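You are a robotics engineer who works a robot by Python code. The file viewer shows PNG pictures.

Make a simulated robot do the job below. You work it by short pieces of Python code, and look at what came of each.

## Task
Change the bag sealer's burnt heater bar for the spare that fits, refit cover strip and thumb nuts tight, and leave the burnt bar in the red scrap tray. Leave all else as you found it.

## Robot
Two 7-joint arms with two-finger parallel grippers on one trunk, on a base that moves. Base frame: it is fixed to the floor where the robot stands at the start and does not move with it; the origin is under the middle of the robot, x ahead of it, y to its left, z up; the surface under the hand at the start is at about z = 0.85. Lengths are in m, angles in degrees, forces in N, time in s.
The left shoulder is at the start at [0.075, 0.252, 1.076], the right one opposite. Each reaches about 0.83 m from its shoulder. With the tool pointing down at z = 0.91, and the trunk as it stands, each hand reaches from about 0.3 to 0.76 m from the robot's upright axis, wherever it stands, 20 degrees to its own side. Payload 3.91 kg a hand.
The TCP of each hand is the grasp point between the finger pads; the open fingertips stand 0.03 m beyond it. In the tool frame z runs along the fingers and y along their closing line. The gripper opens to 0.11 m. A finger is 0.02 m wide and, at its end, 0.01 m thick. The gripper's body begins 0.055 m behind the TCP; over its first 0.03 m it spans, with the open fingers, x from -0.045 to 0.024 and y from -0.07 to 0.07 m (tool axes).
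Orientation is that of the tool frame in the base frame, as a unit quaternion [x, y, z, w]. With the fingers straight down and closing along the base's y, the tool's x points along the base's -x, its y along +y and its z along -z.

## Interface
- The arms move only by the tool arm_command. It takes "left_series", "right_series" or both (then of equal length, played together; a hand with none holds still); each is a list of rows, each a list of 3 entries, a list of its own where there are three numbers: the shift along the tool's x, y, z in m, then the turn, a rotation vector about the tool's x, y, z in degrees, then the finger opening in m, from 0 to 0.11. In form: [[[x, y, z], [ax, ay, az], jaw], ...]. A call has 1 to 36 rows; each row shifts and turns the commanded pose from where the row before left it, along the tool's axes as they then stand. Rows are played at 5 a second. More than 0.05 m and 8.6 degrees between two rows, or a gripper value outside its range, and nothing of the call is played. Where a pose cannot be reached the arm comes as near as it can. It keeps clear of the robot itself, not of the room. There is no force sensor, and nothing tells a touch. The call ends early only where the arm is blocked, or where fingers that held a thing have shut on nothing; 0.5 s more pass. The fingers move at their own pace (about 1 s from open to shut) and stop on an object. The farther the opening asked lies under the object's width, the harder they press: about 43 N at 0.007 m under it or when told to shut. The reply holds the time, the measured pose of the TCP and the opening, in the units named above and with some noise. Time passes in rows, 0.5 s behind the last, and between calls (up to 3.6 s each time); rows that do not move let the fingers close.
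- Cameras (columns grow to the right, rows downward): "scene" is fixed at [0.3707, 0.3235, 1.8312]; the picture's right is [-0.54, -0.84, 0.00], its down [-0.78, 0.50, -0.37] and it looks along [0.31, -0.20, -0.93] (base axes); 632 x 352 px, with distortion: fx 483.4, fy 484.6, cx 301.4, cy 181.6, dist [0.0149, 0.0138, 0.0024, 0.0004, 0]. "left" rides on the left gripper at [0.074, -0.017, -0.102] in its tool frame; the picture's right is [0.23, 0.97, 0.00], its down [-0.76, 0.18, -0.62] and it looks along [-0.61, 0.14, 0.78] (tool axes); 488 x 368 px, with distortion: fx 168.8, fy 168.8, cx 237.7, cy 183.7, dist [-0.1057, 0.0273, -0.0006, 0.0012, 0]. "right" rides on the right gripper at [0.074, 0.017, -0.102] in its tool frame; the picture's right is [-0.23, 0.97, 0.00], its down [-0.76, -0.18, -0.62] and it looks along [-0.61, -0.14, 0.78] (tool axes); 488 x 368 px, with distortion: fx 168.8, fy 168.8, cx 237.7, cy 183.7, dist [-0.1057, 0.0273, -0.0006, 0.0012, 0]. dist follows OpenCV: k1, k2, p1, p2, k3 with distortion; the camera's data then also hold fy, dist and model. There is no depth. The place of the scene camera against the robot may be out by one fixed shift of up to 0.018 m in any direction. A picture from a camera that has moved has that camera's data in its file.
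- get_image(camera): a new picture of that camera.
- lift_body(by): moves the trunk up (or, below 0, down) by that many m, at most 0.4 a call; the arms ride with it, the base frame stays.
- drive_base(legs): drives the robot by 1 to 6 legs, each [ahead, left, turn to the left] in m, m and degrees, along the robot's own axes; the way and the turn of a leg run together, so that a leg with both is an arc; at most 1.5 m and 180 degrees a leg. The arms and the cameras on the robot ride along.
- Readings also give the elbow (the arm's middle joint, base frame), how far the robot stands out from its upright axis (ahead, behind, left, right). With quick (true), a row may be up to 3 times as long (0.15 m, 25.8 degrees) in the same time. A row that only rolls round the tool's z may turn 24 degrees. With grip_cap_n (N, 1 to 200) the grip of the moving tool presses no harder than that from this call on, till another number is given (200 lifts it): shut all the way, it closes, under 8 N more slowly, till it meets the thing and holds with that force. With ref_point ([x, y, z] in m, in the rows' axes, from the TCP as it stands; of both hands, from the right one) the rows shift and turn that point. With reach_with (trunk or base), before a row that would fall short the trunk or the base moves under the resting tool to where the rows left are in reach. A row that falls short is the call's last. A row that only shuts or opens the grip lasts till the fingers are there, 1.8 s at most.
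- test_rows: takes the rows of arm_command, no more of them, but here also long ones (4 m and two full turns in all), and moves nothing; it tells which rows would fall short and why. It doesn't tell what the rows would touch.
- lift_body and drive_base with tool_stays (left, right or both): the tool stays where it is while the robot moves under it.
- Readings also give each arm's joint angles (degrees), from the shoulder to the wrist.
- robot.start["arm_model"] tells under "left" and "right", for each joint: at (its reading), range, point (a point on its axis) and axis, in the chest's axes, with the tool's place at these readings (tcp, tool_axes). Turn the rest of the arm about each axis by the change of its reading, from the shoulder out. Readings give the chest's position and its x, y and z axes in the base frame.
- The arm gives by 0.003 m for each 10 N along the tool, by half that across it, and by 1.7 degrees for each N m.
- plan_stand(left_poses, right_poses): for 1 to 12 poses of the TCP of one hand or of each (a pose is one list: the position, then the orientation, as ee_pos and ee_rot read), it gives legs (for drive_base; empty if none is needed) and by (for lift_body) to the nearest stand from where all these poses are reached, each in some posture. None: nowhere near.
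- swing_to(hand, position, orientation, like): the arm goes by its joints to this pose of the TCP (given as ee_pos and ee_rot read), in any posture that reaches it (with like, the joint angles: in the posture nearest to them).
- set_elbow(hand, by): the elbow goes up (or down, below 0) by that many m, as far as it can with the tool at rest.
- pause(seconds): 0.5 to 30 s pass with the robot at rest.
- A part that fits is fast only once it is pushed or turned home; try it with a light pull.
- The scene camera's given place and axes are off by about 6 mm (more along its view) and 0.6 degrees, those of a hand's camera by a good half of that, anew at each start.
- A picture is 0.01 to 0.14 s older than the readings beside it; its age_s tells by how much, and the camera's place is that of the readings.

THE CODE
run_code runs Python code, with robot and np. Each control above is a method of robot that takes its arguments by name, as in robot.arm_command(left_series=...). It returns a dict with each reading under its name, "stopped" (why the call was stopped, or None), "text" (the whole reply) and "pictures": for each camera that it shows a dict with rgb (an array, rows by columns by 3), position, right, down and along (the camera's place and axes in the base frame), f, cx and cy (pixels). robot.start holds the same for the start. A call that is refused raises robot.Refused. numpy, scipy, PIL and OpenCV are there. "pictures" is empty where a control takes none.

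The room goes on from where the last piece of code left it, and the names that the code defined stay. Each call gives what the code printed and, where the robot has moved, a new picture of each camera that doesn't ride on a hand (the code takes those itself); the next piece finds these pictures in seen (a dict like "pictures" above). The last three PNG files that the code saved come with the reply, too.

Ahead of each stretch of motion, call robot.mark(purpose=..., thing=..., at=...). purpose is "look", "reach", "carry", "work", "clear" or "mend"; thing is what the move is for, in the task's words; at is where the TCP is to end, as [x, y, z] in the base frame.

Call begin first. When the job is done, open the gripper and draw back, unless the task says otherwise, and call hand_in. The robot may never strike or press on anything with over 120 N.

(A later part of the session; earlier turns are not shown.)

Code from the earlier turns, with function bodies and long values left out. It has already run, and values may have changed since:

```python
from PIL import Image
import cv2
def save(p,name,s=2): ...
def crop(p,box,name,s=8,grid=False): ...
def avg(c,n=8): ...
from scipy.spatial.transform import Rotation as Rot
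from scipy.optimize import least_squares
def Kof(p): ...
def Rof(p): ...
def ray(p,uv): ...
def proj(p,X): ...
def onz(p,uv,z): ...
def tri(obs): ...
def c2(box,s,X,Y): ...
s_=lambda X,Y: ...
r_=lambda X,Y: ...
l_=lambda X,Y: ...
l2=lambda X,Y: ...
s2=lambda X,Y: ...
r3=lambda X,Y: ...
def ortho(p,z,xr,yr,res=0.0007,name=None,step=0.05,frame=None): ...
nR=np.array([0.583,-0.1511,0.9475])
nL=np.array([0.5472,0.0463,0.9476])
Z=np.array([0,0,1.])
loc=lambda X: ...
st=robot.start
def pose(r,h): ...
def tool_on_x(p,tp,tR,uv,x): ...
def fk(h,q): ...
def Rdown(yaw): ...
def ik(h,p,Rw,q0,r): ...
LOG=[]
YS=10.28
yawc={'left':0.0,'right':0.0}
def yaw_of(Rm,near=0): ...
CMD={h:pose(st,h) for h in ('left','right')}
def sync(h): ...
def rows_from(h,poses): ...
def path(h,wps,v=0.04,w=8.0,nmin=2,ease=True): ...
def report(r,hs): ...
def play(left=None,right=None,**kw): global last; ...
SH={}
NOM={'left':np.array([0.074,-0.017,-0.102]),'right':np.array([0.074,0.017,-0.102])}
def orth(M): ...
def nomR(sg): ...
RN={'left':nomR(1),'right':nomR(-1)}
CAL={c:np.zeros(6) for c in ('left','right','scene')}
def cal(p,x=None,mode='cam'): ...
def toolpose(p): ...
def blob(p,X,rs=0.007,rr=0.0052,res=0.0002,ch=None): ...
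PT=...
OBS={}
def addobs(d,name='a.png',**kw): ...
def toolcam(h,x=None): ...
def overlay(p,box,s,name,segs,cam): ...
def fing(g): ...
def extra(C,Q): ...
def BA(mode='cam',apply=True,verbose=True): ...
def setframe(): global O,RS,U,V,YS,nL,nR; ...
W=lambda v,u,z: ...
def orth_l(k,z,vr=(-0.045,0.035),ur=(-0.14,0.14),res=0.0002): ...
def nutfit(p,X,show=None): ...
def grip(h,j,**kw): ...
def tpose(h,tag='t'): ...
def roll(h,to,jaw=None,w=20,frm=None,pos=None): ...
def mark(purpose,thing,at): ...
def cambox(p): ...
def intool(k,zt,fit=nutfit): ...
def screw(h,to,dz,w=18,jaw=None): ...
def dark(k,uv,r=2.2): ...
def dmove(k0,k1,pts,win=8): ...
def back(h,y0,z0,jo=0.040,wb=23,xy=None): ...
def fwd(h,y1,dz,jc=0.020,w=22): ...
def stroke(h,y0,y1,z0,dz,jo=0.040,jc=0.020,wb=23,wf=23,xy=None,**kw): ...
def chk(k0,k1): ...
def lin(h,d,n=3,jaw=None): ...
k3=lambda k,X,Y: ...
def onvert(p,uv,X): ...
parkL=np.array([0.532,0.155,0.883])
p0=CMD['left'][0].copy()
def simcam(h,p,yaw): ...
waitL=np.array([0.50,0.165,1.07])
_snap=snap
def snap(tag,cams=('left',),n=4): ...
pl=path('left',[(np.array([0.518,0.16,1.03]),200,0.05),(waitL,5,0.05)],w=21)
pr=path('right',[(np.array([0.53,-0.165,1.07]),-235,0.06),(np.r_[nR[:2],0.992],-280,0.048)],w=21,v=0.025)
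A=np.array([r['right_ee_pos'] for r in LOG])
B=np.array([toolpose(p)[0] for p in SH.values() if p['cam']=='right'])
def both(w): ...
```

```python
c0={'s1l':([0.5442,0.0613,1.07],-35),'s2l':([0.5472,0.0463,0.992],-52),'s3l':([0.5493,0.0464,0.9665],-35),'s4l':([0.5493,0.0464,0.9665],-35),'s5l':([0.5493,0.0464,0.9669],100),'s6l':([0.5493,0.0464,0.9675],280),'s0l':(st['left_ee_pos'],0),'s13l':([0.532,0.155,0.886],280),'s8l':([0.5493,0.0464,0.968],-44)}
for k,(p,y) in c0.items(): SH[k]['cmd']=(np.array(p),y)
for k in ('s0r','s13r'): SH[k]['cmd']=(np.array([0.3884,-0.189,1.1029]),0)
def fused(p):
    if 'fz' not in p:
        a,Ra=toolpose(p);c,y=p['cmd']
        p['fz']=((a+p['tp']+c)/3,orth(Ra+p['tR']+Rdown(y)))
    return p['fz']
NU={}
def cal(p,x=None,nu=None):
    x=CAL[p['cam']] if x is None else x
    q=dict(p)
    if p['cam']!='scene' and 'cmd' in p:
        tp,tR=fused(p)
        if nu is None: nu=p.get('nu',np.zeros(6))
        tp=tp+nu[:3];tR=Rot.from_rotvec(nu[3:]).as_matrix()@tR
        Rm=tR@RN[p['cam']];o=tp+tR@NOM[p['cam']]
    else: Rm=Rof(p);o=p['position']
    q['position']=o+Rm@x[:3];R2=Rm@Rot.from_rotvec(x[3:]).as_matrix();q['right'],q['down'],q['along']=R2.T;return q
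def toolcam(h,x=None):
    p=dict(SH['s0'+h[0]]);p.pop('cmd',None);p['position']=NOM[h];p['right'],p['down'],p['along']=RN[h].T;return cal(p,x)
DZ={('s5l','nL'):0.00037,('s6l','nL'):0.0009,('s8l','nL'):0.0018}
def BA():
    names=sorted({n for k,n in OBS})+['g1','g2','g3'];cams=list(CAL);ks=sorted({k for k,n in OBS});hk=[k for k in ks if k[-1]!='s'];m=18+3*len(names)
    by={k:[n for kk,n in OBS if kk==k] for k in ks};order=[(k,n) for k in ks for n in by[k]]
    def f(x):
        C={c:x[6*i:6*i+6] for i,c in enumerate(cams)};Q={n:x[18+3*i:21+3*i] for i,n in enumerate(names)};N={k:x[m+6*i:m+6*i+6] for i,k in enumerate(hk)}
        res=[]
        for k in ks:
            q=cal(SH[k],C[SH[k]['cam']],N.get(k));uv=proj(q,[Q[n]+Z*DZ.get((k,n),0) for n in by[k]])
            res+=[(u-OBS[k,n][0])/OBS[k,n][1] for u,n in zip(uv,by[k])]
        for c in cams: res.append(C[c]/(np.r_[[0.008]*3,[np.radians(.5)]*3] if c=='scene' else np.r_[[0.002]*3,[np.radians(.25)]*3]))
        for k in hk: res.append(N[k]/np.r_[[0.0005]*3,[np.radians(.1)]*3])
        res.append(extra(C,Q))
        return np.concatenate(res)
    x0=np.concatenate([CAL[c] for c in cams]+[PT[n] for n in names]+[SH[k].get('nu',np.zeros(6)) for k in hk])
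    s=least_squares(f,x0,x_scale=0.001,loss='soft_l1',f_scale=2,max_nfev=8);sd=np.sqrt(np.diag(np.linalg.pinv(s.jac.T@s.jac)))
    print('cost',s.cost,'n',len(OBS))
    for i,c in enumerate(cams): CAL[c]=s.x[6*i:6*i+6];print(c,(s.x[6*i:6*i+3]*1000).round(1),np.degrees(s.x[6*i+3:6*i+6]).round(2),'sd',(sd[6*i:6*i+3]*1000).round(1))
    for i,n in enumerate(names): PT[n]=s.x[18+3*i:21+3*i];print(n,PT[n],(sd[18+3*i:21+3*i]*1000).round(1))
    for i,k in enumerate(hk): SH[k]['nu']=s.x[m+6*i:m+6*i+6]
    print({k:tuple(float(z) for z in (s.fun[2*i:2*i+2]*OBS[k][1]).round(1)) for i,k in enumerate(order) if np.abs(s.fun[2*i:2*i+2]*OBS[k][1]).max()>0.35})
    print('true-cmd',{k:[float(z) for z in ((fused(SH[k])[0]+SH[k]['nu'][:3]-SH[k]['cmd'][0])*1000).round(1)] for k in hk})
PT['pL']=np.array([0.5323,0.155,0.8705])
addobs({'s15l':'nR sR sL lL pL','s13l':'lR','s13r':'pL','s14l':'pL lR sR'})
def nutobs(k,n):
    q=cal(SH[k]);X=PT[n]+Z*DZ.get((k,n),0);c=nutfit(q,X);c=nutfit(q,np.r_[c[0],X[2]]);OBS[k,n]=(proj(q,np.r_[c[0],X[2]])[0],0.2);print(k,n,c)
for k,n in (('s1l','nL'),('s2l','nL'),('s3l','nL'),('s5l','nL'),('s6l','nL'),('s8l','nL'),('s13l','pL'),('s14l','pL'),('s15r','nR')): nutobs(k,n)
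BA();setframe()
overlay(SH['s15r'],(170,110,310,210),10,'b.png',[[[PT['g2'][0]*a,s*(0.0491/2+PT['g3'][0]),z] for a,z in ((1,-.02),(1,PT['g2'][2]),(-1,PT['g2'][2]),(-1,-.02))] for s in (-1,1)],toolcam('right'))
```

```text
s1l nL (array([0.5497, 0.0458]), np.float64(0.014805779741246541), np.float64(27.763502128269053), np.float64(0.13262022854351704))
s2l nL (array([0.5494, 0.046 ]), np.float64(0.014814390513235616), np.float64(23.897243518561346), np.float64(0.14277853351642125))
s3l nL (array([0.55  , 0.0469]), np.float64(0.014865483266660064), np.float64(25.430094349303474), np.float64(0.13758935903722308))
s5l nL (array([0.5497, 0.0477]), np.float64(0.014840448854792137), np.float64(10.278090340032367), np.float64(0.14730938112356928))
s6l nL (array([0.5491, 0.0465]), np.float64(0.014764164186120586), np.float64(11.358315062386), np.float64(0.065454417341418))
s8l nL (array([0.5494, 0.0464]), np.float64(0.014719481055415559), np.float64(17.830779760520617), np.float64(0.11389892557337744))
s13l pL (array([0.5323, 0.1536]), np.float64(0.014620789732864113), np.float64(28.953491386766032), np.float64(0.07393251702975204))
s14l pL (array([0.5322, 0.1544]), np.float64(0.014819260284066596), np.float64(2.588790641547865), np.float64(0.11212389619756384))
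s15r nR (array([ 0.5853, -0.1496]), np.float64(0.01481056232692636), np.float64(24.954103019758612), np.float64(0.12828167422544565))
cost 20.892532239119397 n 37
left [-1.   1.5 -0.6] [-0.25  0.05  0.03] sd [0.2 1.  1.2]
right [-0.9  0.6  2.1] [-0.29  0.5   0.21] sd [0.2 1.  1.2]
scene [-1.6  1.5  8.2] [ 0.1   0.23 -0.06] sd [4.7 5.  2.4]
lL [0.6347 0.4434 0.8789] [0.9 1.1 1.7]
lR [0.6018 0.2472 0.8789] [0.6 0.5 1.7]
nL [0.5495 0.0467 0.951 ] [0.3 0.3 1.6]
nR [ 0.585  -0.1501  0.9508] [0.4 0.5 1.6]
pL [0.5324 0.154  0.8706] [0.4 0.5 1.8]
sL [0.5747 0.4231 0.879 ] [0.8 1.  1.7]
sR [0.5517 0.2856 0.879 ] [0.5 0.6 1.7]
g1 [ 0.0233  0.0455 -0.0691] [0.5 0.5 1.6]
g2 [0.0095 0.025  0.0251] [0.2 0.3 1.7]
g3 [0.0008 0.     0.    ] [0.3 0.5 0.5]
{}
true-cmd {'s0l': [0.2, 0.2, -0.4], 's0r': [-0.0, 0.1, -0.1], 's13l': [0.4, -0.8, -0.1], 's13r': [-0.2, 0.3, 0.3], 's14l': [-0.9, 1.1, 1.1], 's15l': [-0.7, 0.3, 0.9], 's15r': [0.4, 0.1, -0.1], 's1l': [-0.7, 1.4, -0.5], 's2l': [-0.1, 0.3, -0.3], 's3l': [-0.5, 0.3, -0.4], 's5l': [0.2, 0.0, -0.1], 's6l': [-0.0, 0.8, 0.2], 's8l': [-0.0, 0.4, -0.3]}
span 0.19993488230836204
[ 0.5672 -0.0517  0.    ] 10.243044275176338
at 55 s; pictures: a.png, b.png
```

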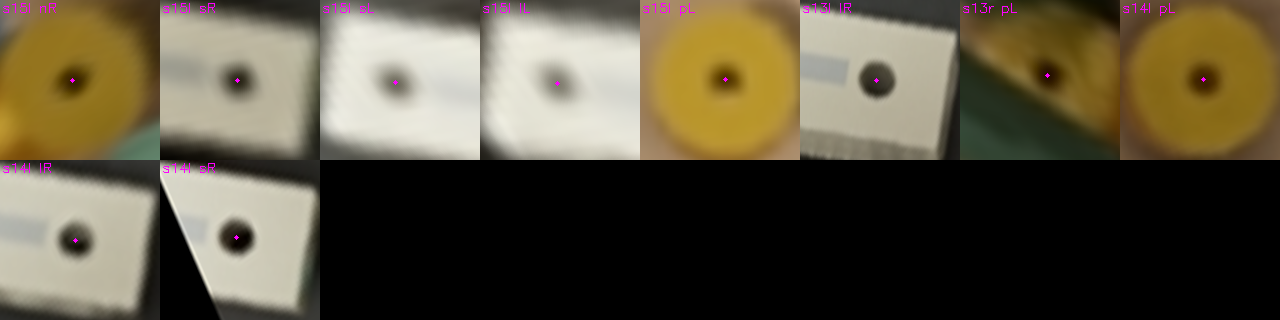

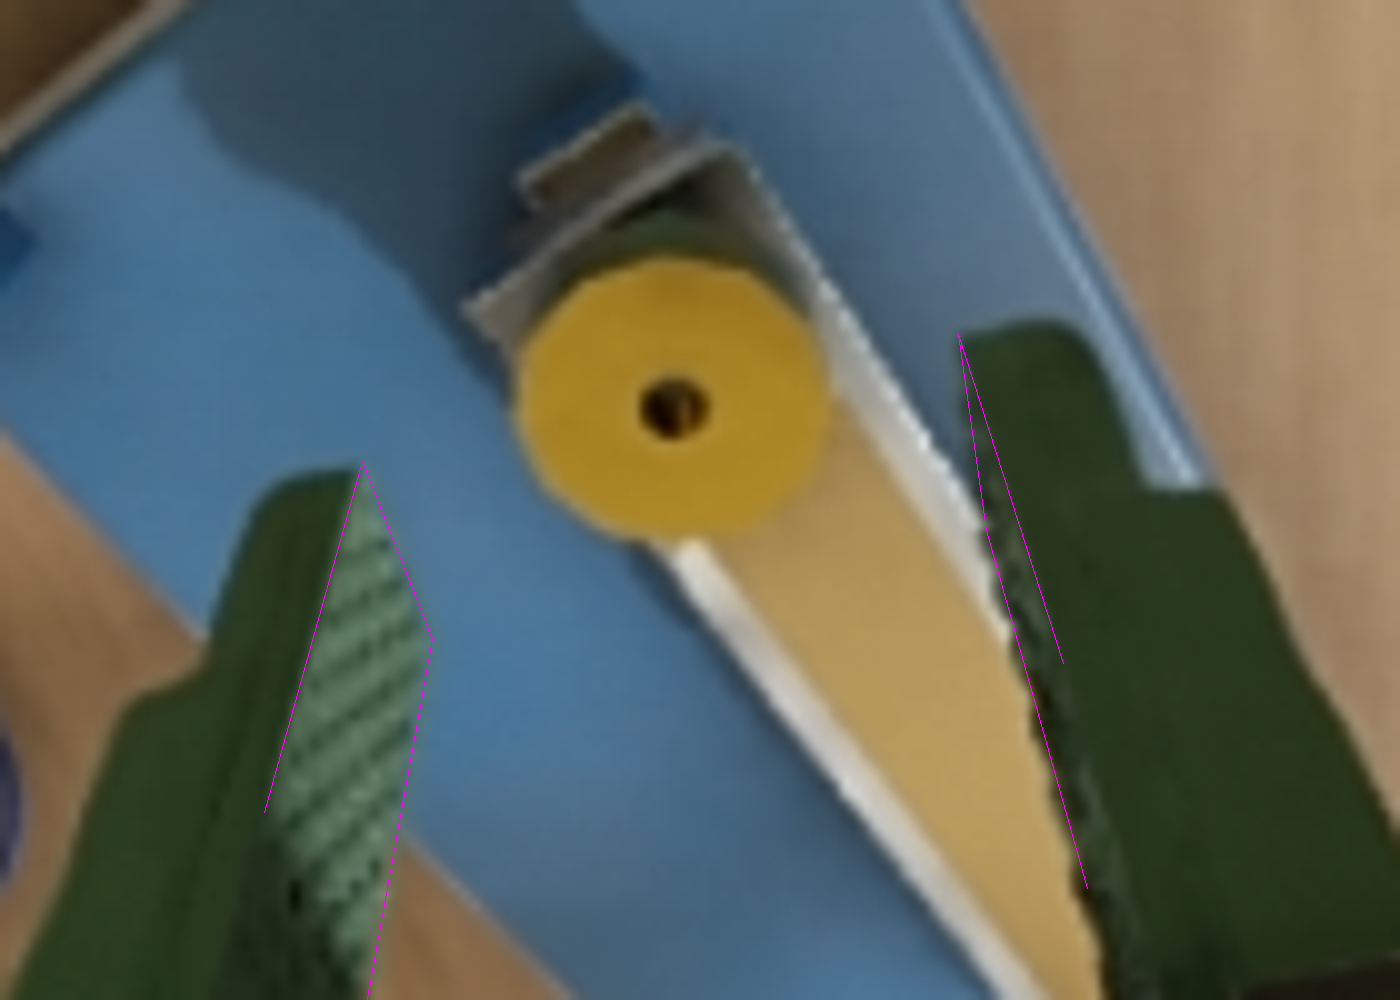

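```python
gR=np.array([0.5847,-0.1502,0.9665])
r=play(right=path('right',[(gR,-282.5,0.044)],v=0.015)+[(gR,-282.5,0.02)])
tpose('right','s16');print(nutfit(intool('s16r',0),[0,0,-0.0155]))
mark('work','right thumb nut',gR+Z*0.005)
r=play(right=screw('right',32.5,0.0015,w=18))
tpose('right','s17');snap('s17',('left','scene'));print(nutfit(intool('s17r',0),[0,0,-0.0155]))
save(SH['s17r'],'a.png',3)
for k in ('s15l','s17l'): print(dark(k,OBS['s15l','nR'][0]),dark(k,OBS['s15l','pL'][0]))
```

```text
right t 56.1 pos [ 0.5846 -0.1489  0.966 ] err mm [-0.1  1.3 -0.5] yaw -282.5 (cmd -282.5) tilt [-0.25 -0.05] gap 0.0268 q [146.7, 23.8, -116.2, 80.5, -64.2, 80.0, 151.7]
 cam-pose right [ 0.5846 -0.149   0.9646] err [-0.1  1.2 -1.9] yaw -282.55 tilt [-0.27 -0.08]
(array([-0.0009, -0.0001]), np.float64(0.014654598968866199), np.float64(9.473076824030603), np.float64(0.1446312347020351))
right t 60.3 pos [ 0.5858 -0.1499  0.968 ] err mm [1.1 0.3 0. ] yaw 32.6 (cmd 32.5) tilt [0.19 0.17] gap 0.0267 q [132.2, 27.5, -92.4, 80.9, -81.0, 93.8, -159.1]
 cam-pose right [ 0.5854 -0.1496  0.9655] err [ 0.7  0.6 -2.5] yaw 32.60 tilt [0.1  0.14]
(array([-0.0008, -0.0002]), np.float64(0.01467745414676191), np.float64(7.519364626124678), np.float64(0.16531337827526135))
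[ 40.2489 153.1087] [229.3825 125.1159]
[ 39.725  154.5088] [229.1535 124.93  ]
at 60 s; pictures: scene, a.png
```

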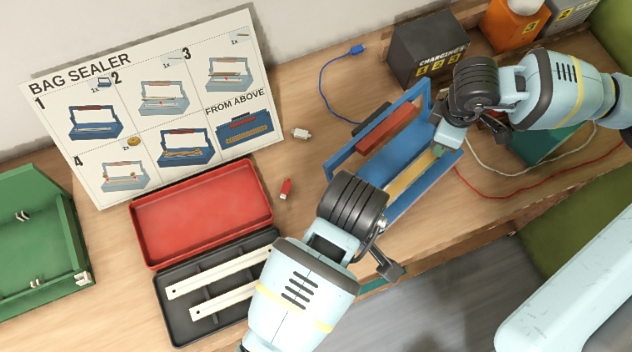

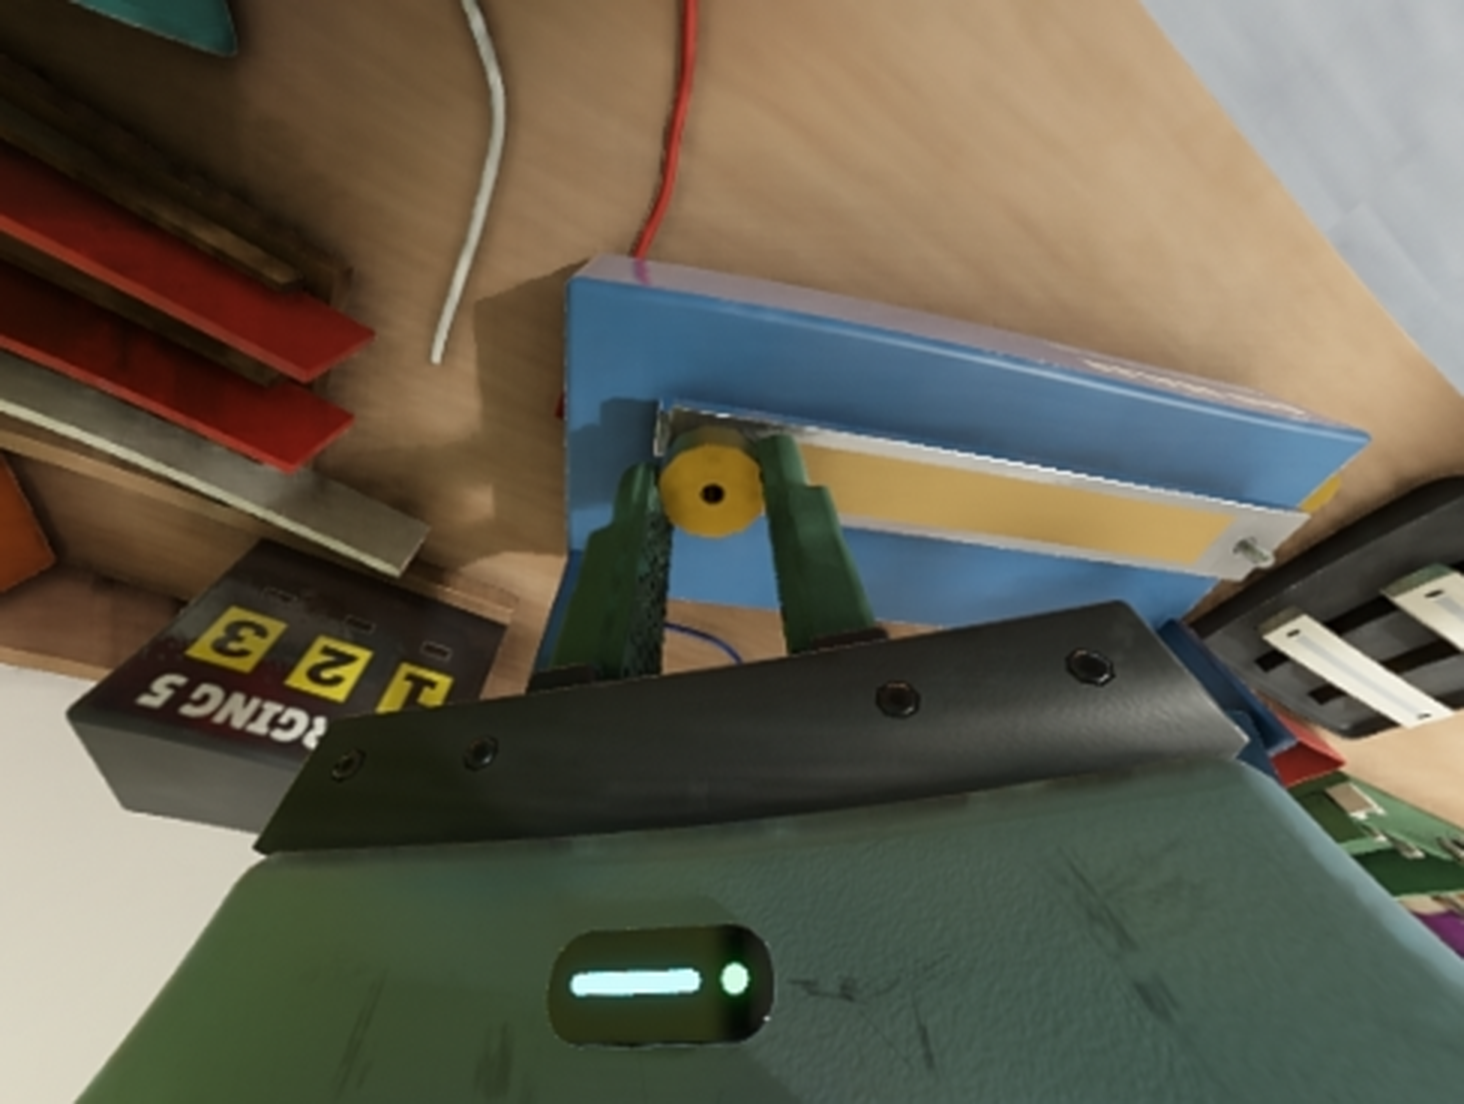

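```python
xyR=np.array([0.5849,-0.1503])
for i in range(1,5):
    r=stroke('right',-282.5,32.5,0.9665+0.000875*i,0.0013 if i<4 else 0.003,xy=xyR)
    tpose('right','s18%d'%i);print(nutfit(intool('s18%dr'%i,0),[0,0,-0.0155]))
    if r['stopped']: break
else:
    r=play(right=lin('right',[0,0,0.004],2));tpose('right','s19');print(nutfit(intool('s19r',0),[0,0,-0.0155]))
    q=cal(SH['s17r'])
    LMR=np.array([onz(q,c2((0,0),3,*uv),z) for uv,z in (((570,280),.907),((1368,436),.907),((1305,514),.939),((436,360),.86),((1255,552),.942),((1293,632),.879))])
    print(dmove('s183r','s184r',LMR)[0],dmove('s184r','s19r',LMR)[0])
    save(SH['s19r'],'a.png',3)
```

```text
right t 67.9 pos [ 0.5845 -0.1497  0.9705] err mm [-0.4  0.6  1.8] yaw 32.8 (cmd 32.5) tilt [0.3  0.21] gap 0.0267 q [133.3, 27.6, -92.9, 81.0, -80.4, 93.8, -159.3]
 cam-pose right [ 0.5856 -0.1496  0.9677] err [ 0.7  0.7 -1. ] yaw 32.72 tilt [0.19 0.16]
(array([-0.0013, -0.0001]), np.float64(0.014499898859120253), np.float64(20.5820052067417), np.float64(0.1296354496850164))
right t 75.5 pos [ 0.5851 -0.1496  0.97  ] err mm [0.2 0.7 0.4] yaw 32.7 (cmd 32.5) tilt [0.33 0.1 ] gap 0.0267 q [132.0, 27.5, -91.5, 80.9, -81.4, 94.6, -159.0]
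 cam-pose right [ 0.5859 -0.1502  0.9713] err [1.  0.1 1.8] yaw 32.60 tilt [0.29 0.11]
(array([-0.0017, -0.0001]), np.float64(0.014532018038150034), np.float64(6.3987649536618125), np.float64(0.1632415649472762))
right t 83.2 pos [ 0.5869 -0.1489  0.9721] err mm [2.  1.4 1.7] yaw 32.5 (cmd 32.5) tilt [0.44 0.13] gap 0.0267 q [133.7, 27.4, -92.8, 80.7, -80.1, 94.1, -159.1]
 cam-pose right [ 0.586  -0.1488  0.9713] err [1.1 1.5 0.9] yaw 32.52 tilt [0.28 0.09]
(array([-0.0029,  0.0001]), np.float64(0.014329467383627108), np.float64(21.612170029037177), np.float64(0.11417580723226231))
right t 91.0 pos [ 0.5849 -0.1504  0.9747] err mm [ 0.  -0.1  1.7] yaw 32.7 (cmd 32.5) tilt [ 0.03 -0.11] gap 0.0267 q [134.3, 27.1, -92.4, 80.3, -79.8, 95.1, -159.3]
 cam-pose right [ 0.5838 -0.1498  0.9743] err [-1.1  0.5  1.3] yaw 32.73 tilt [ 0.04 -0.12]
(array([-0.0018,  0.    ]), np.float64(0.014301725039313854), np.float64(8.595272972668972), np.float64(0.2205180012845038))
right t 91.8 pos [ 0.5844 -0.1498  0.9801] err mm [-0.5  0.5  3.1] yaw 32.6 (cmd 32.5) tilt [ 0.03 -0.11] gap 0.0267 q [134.7, 27.1, -92.2, 80.1, -79.5, 95.5, -159.4]
 cam-pose right [ 0.5843 -0.1491  0.9793] err [-0.6  1.2  2.3] yaw 32.63 tilt [-0.01 -0.04]
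(array([-0.0017,  0.0001]), np.float64(0.01435587526652226), np.float64(7.873559520429228), np.float64(0.24283448354123582))
[-1.43 -0.47  1.92] [-0.15 -0.41  4.1 ]
at 92 s; pictures: scene, a.png
```

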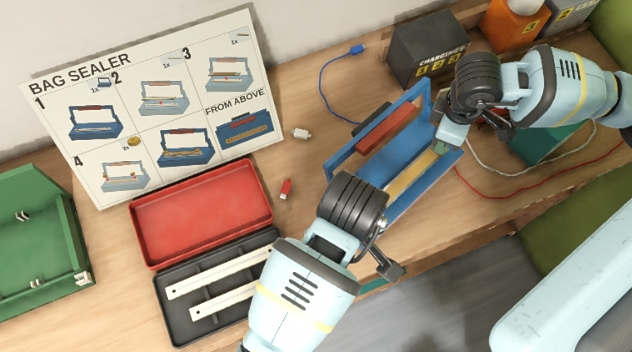

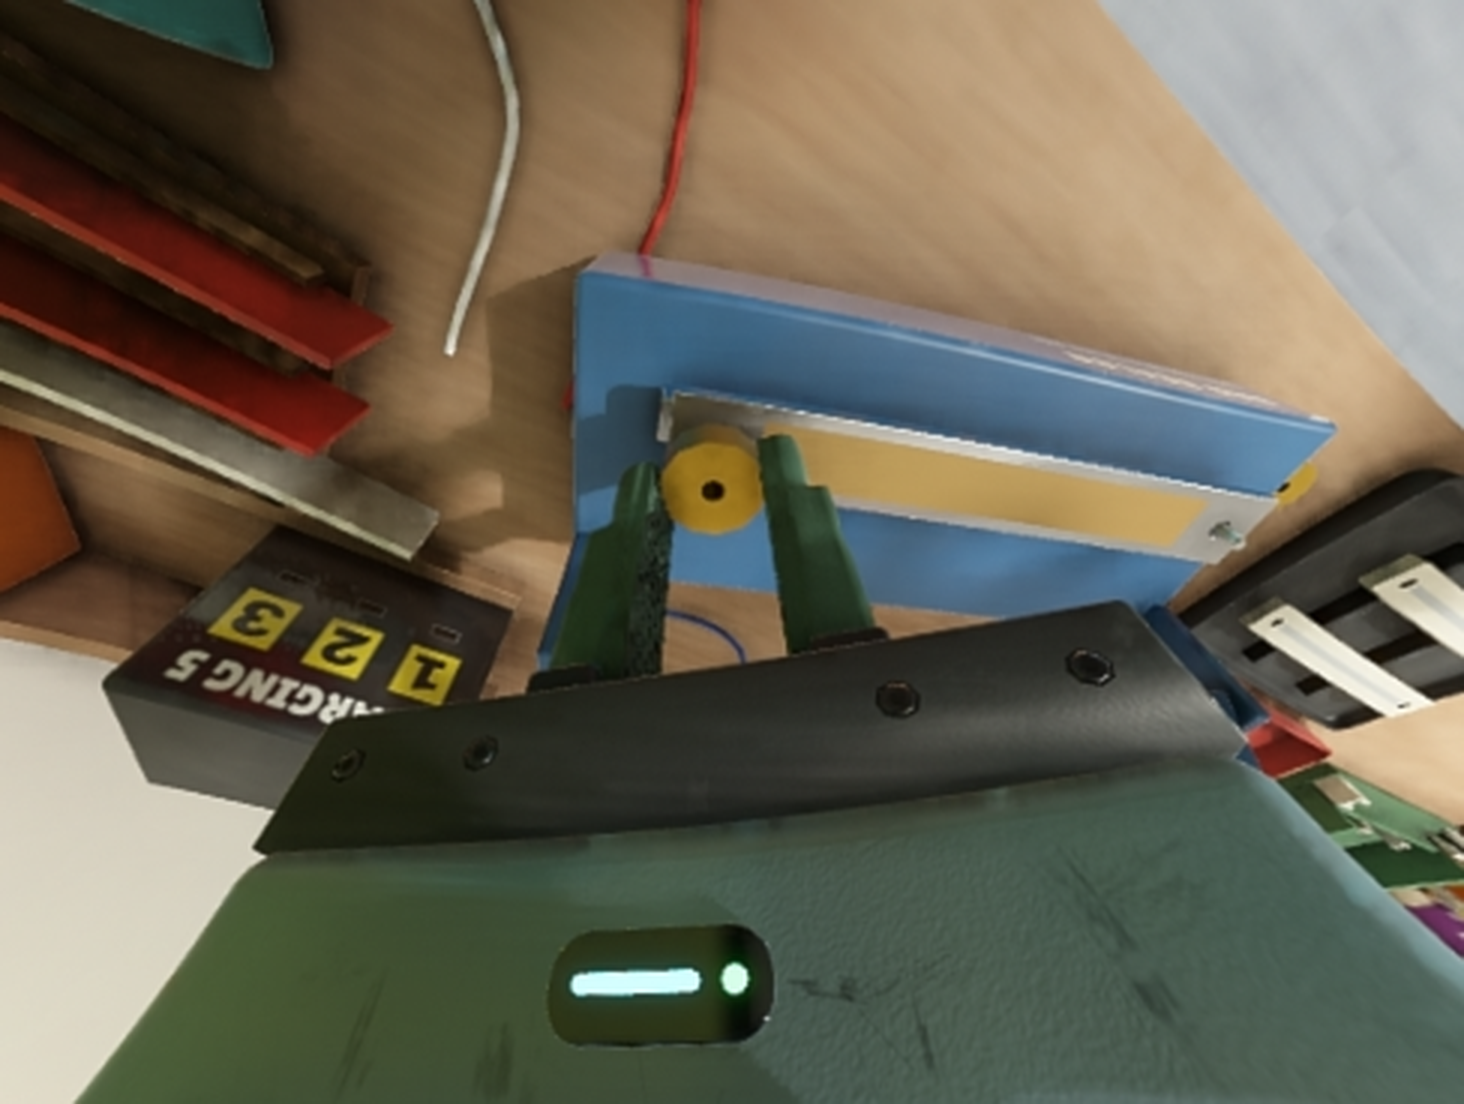

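```python
def shiftcmd(h,d): CMD[h]=(CMD[h][0]+np.array(d,float),CMD[h][1])
shiftcmd('right',[-0.0003,0.0005,0.0026])
parkR=np.array([0.484,-0.125,0.8885])
mark('carry','right thumb nut',parkR)
p0=CMD['right'][0].copy()
r=play(right=path('right',[(np.r_[p0[:2],0.996],32.5,.02),(np.array([0.53,-0.137,0.99]),32.5,.02),(np.r_[parkR[:2],0.94],32.5,.02),(np.r_[parkR[:2],0.896],32.5,.02)],v=0.03)+[(parkR+Z*0.003,32.5,.02),(parkR,32.5,.02)])
tpose('right','s20');snap('s20',('left','scene'))
save(SH['s20r'],'a.png',3);crop(SH['s20l'],(0,40,220,190),'b.png',7,True)
```

```text
right t 94.1 pos [ 0.4836 -0.1269  0.8879] err mm [-0.4 -1.9 -0.6] yaw 32.6 (cmd 32.5) tilt [0. 0.] gap 0.0267 q [127.1, 33.5, -96.2, 107.5, -86.5, 85.7, -139.1]
 cam-pose right [ 0.4847 -0.1252  0.887 ] err [ 0.7 -0.2 -1.5] yaw 32.65 tilt [ 0.05 -0.05]
at 94 s; pictures: scene, a.png, b.png
```

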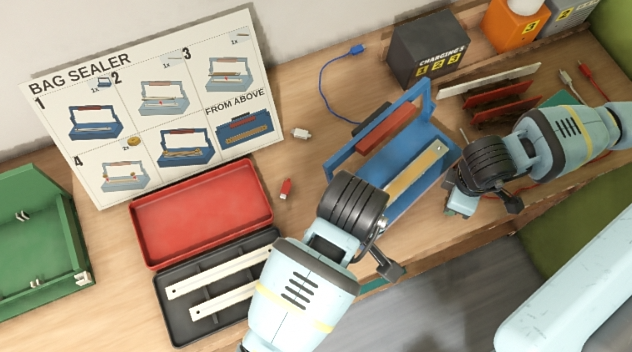

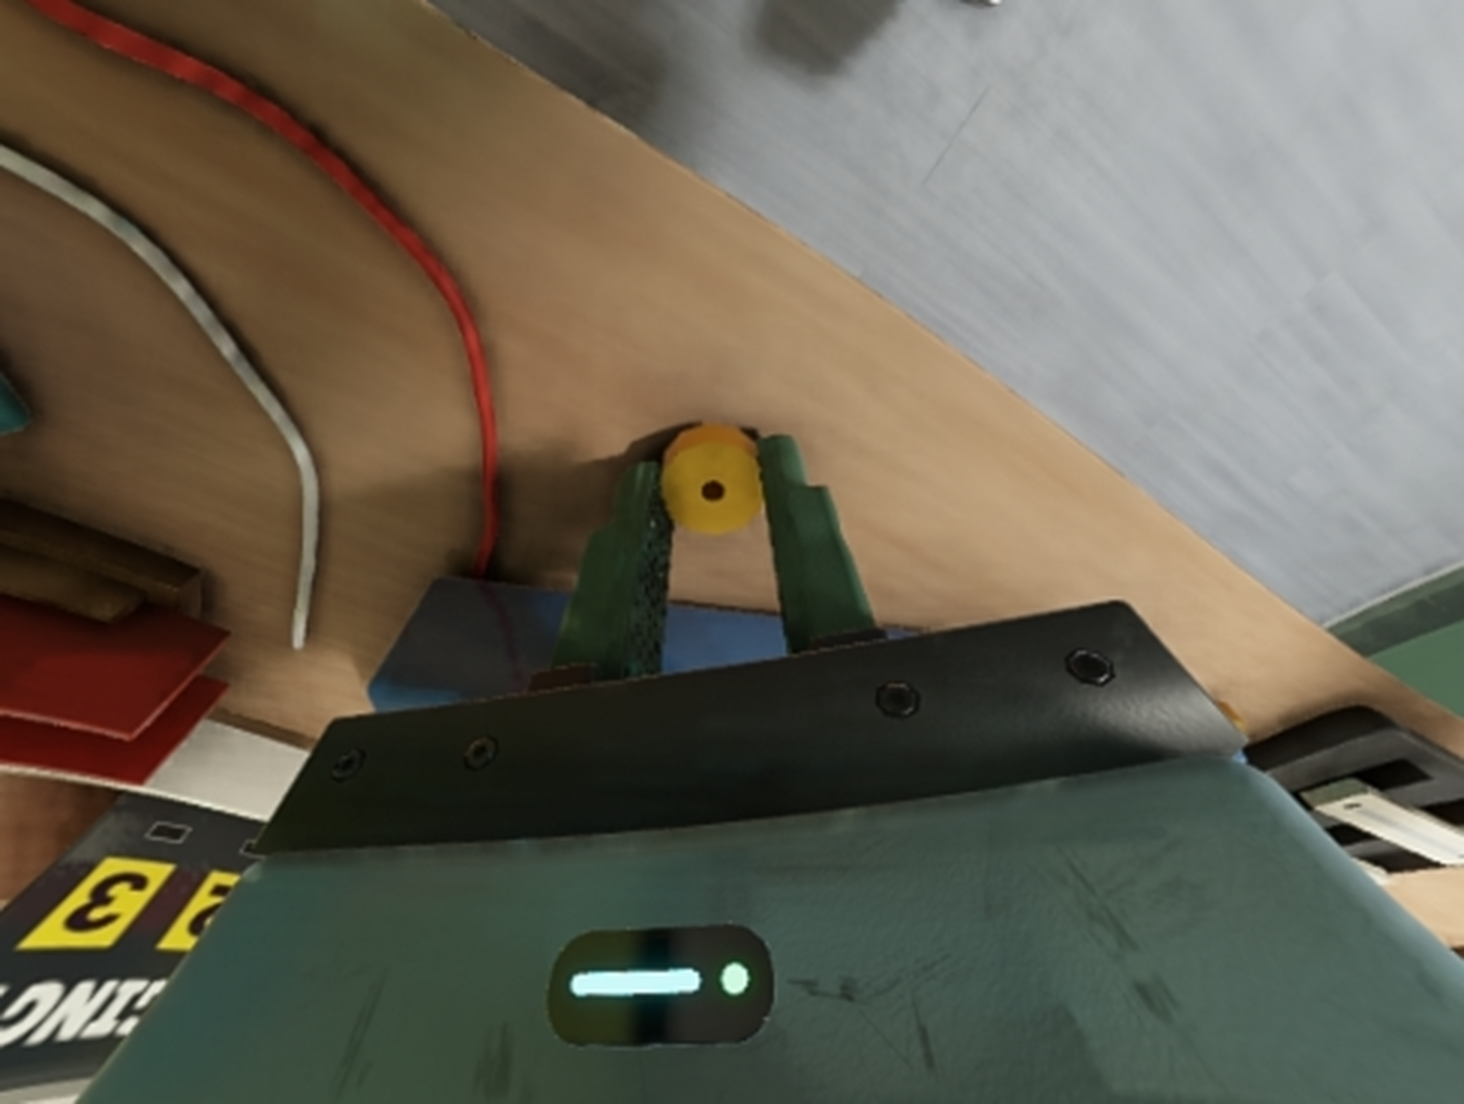

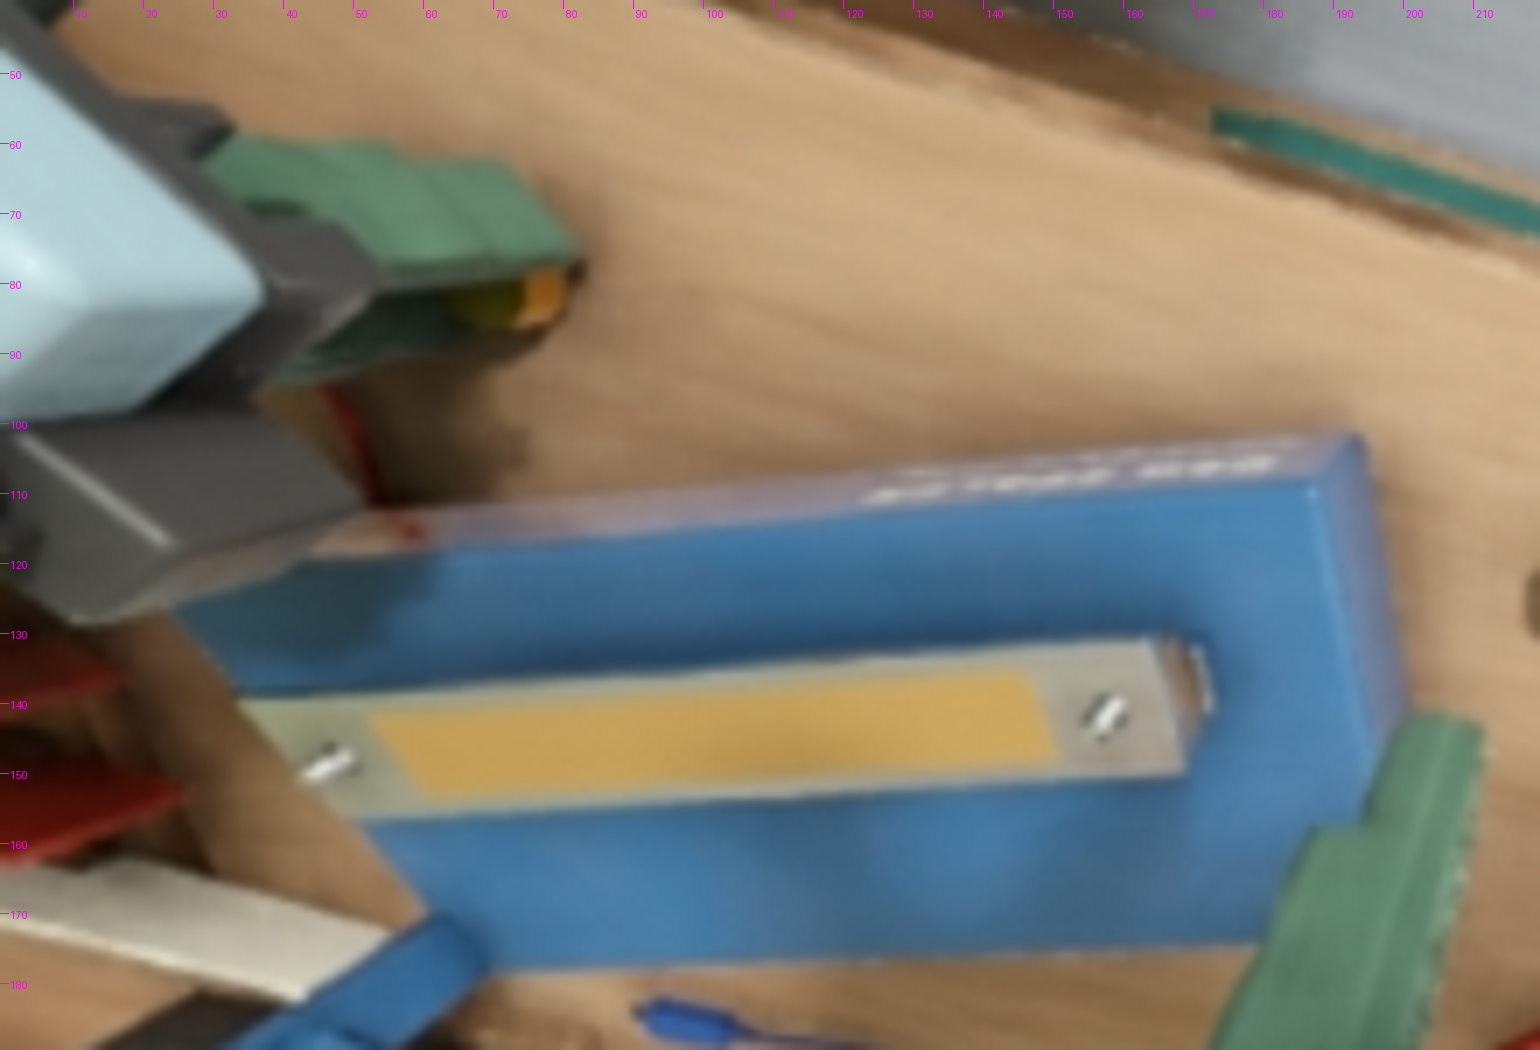

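```python
gS=W(0,0.004,0.955);yS=YS-90
mark('clear','right thumb nut',parkR+Z*0.05)
r=grip('right',0.046)
mark('reach','cover strip',gS)
r=play(right=path('right',[(parkR+Z*0.04,28,.046),(np.array([0.505,-0.10,0.985]),-15,.046),(W(-0.02,0.0,0.99),-70,.046),(gS+Z*0.02,yS,.046)],w=8.4,v=0.03))
tpose('right','s21');snap('s21',('left','scene'))
save(SH['s21r'],'a.png',3);crop(SH['s21l'],(0,40,220,190),'b.png',7,True)
Image.fromarray(np.vstack([orth_l(k,0.939) for k in ('s21r','s20l','s20s')])).save('c.png')
```

```text
right t 94.7 pos [ 0.4841 -0.1264  0.8879] err mm [ 0.1 -1.4 -0.6] yaw 32.6 (cmd 32.5) tilt [0. 0.] gap 0.0457 q [127.1, 33.4, -96.2, 107.4, -86.5, 85.7, -139.1]
right t 98.4 pos [ 0.5672 -0.0476  0.9762] err mm [0.7 0.2 1.2] yaw -79.6 (cmd -79.8) tilt [-0.09  0.07] gap 0.0457 q [138.0, 13.7, -99.4, 76.1, -73.0, 88.8, -39.4]
 cam-pose right [ 0.5669 -0.0475  0.9756] err [0.3 0.3 0.6] yaw -79.70 tilt [-0.13  0.01]
at 98 s; pictures: scene, a.png, b.png, c.png
```

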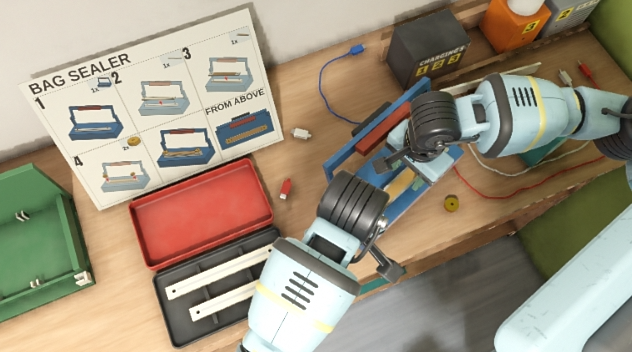

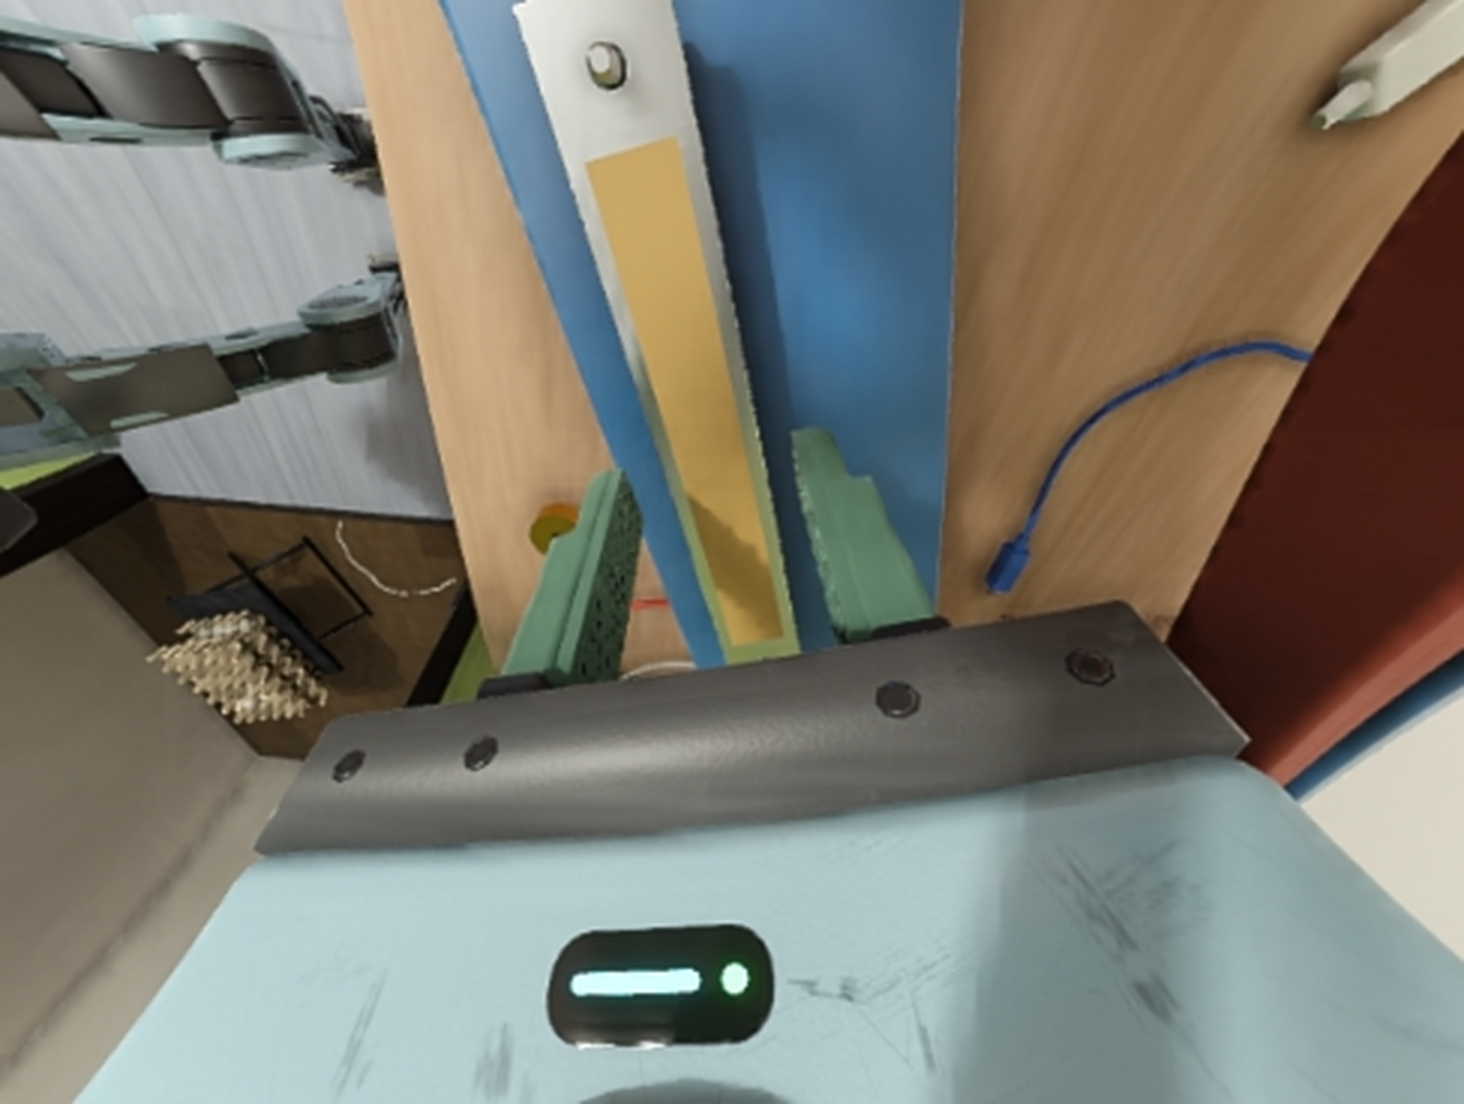

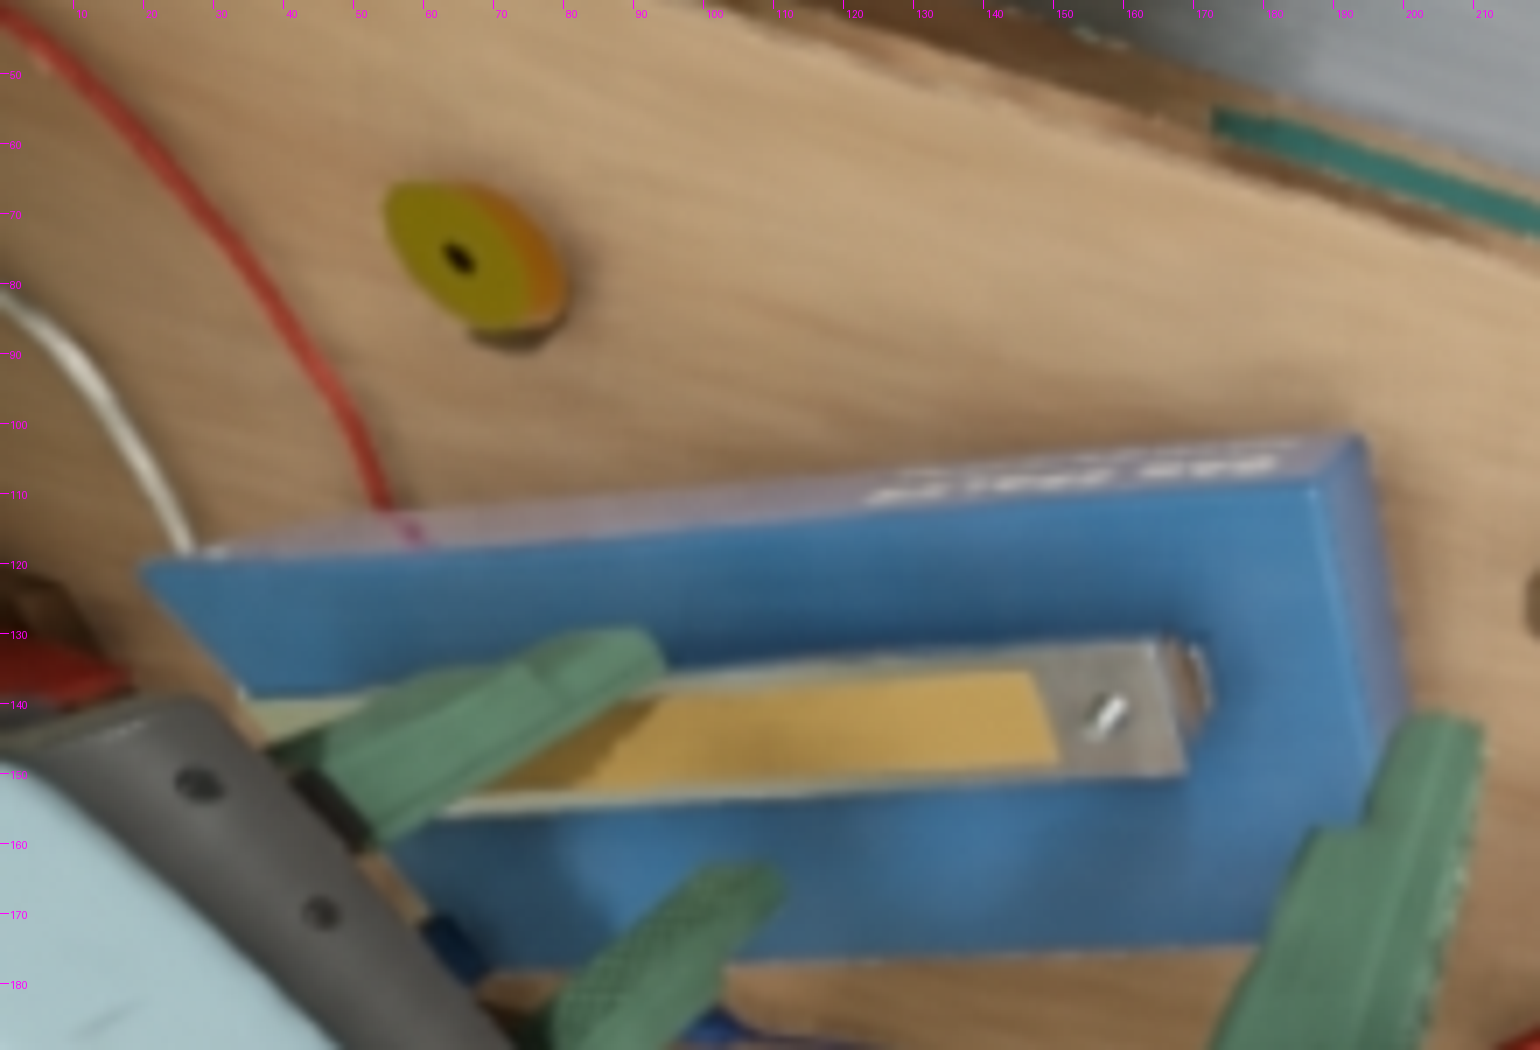

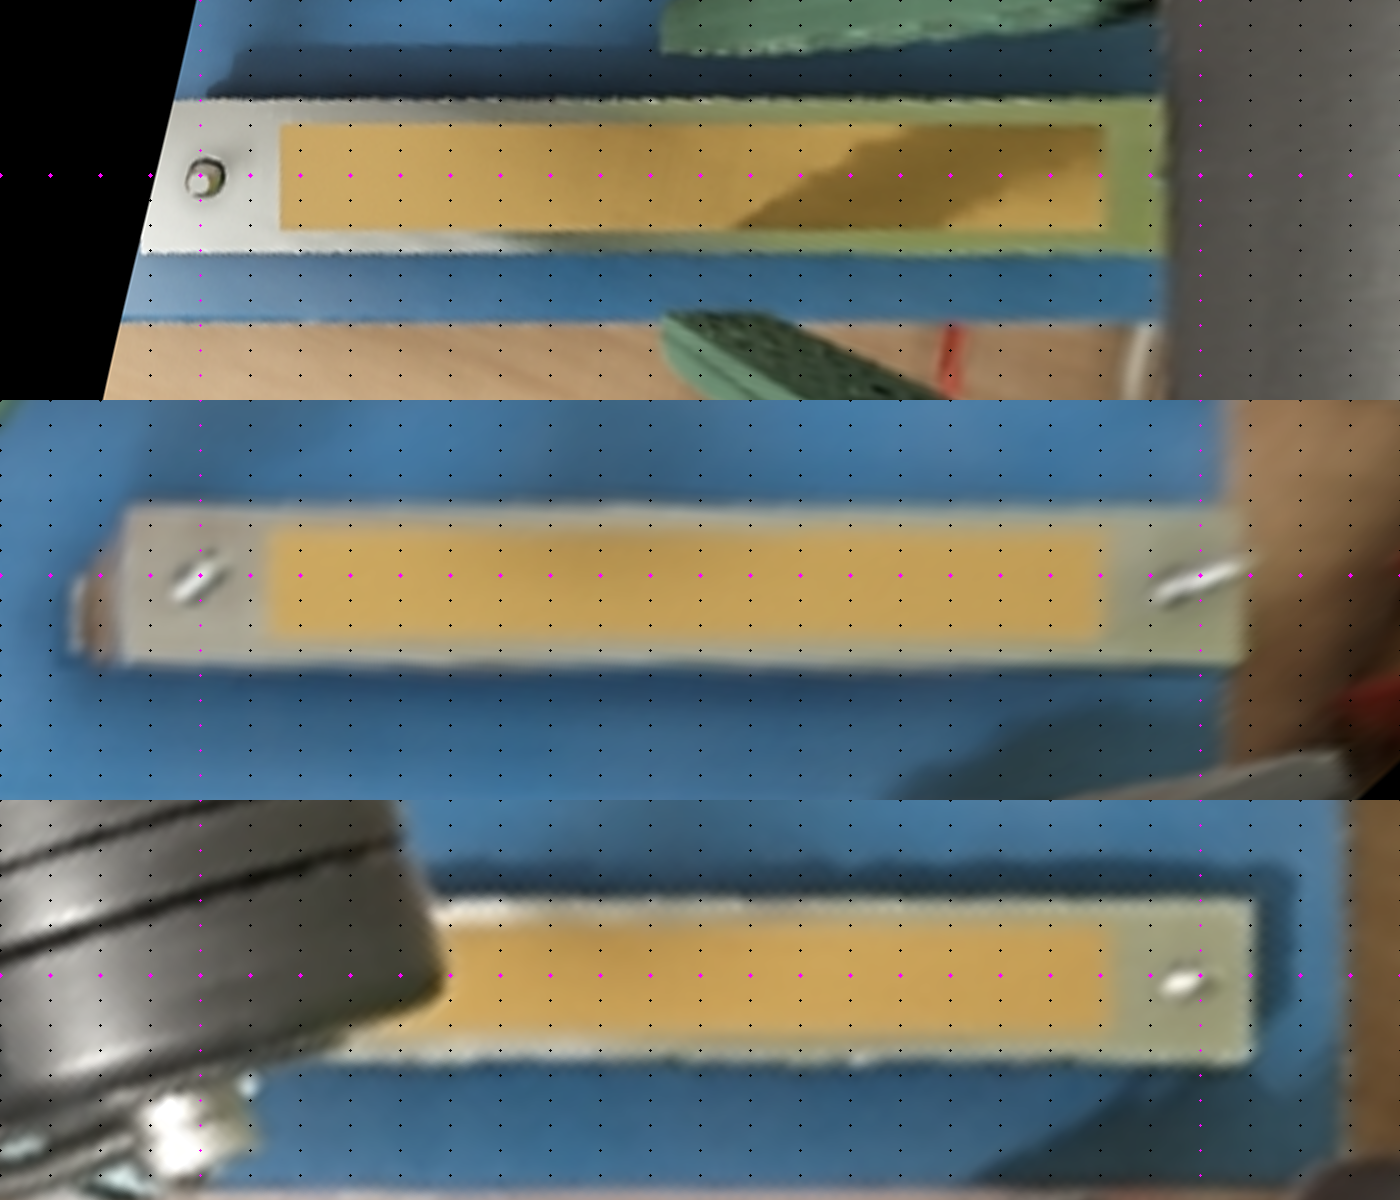

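```python
gS=W(-0.0004,0.005,0.9515)
r=play(right=path('right',[(gS,yS,0.044)],v=0.015)+[(gS,yS,0.02)])
tpose('right','s22');snap('s22',('left',))
def tview(k,zt,xr=(-0.115,0.07),yr=(-0.04,0.04),res=0.000125):
    im=ortho(intool(k,0),-zt,xr,yr,res).copy()
    for x in np.arange(-0.11,0.0701,0.01):
        for y in np.arange(-0.04,0.0401,0.005):
            cv2.circle(im,(int(round((yr[1]-y)/res)),int(round((xr[1]-x)/res))),1,(255,0,255) if abs(y)<1e-6 or abs(x)<1e-6 or abs(x+0.1)<1e-6 else (0,0,0),-1)
    return np.rot90(im)
mark('carry','cover strip',gS+Z*0.018)
r=play(right=lin('right',[0,0,0.018],4))
tpose('right','s23');snap('s23',('left',))
Image.fromarray(np.vstack([tview(k,0.0168) for k in ('s22r','s23r')])).save('a.png')
crop(SH['s23l'],(0,90,220,190),'b.png',7,True)
Image.fromarray(np.hstack([overlay(SH[k],(160,0,240,60),8,None,[],None) for k in ('s21r','s22r','s23r')])).save('c.png')
```

```text
right t 99.9 pos [ 0.5656 -0.0466  0.9523] err mm [-0.4  0.3  0.8] yaw -79.6 (cmd -79.8) tilt [-0.25  0.06] gap 0.0308 q [135.9, 14.0, -100.3, 77.5, -74.7, 86.7, -38.5]
 cam-pose right [ 0.5658 -0.0469  0.9497] err [-0.1 -0.1 -1.8] yaw -79.74 tilt [-0.17 -0.05]
right t 101.0 pos [ 0.5663 -0.047   0.969 ] err mm [ 0.3 -0.1 -0.5] yaw -79.6 (cmd -79.8) tilt [-0.16 -0.01] gap 0.0308 q [137.2, 13.8, -99.3, 76.8, -73.7, 88.4, -38.9]
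 cam-pose right [ 0.5663 -0.0458  0.9681] err [ 0.4  1.  -1.4] yaw -79.65 tilt [-0.19  0.06]
at 101 s; pictures: scene, a.png, b.png, c.png
```

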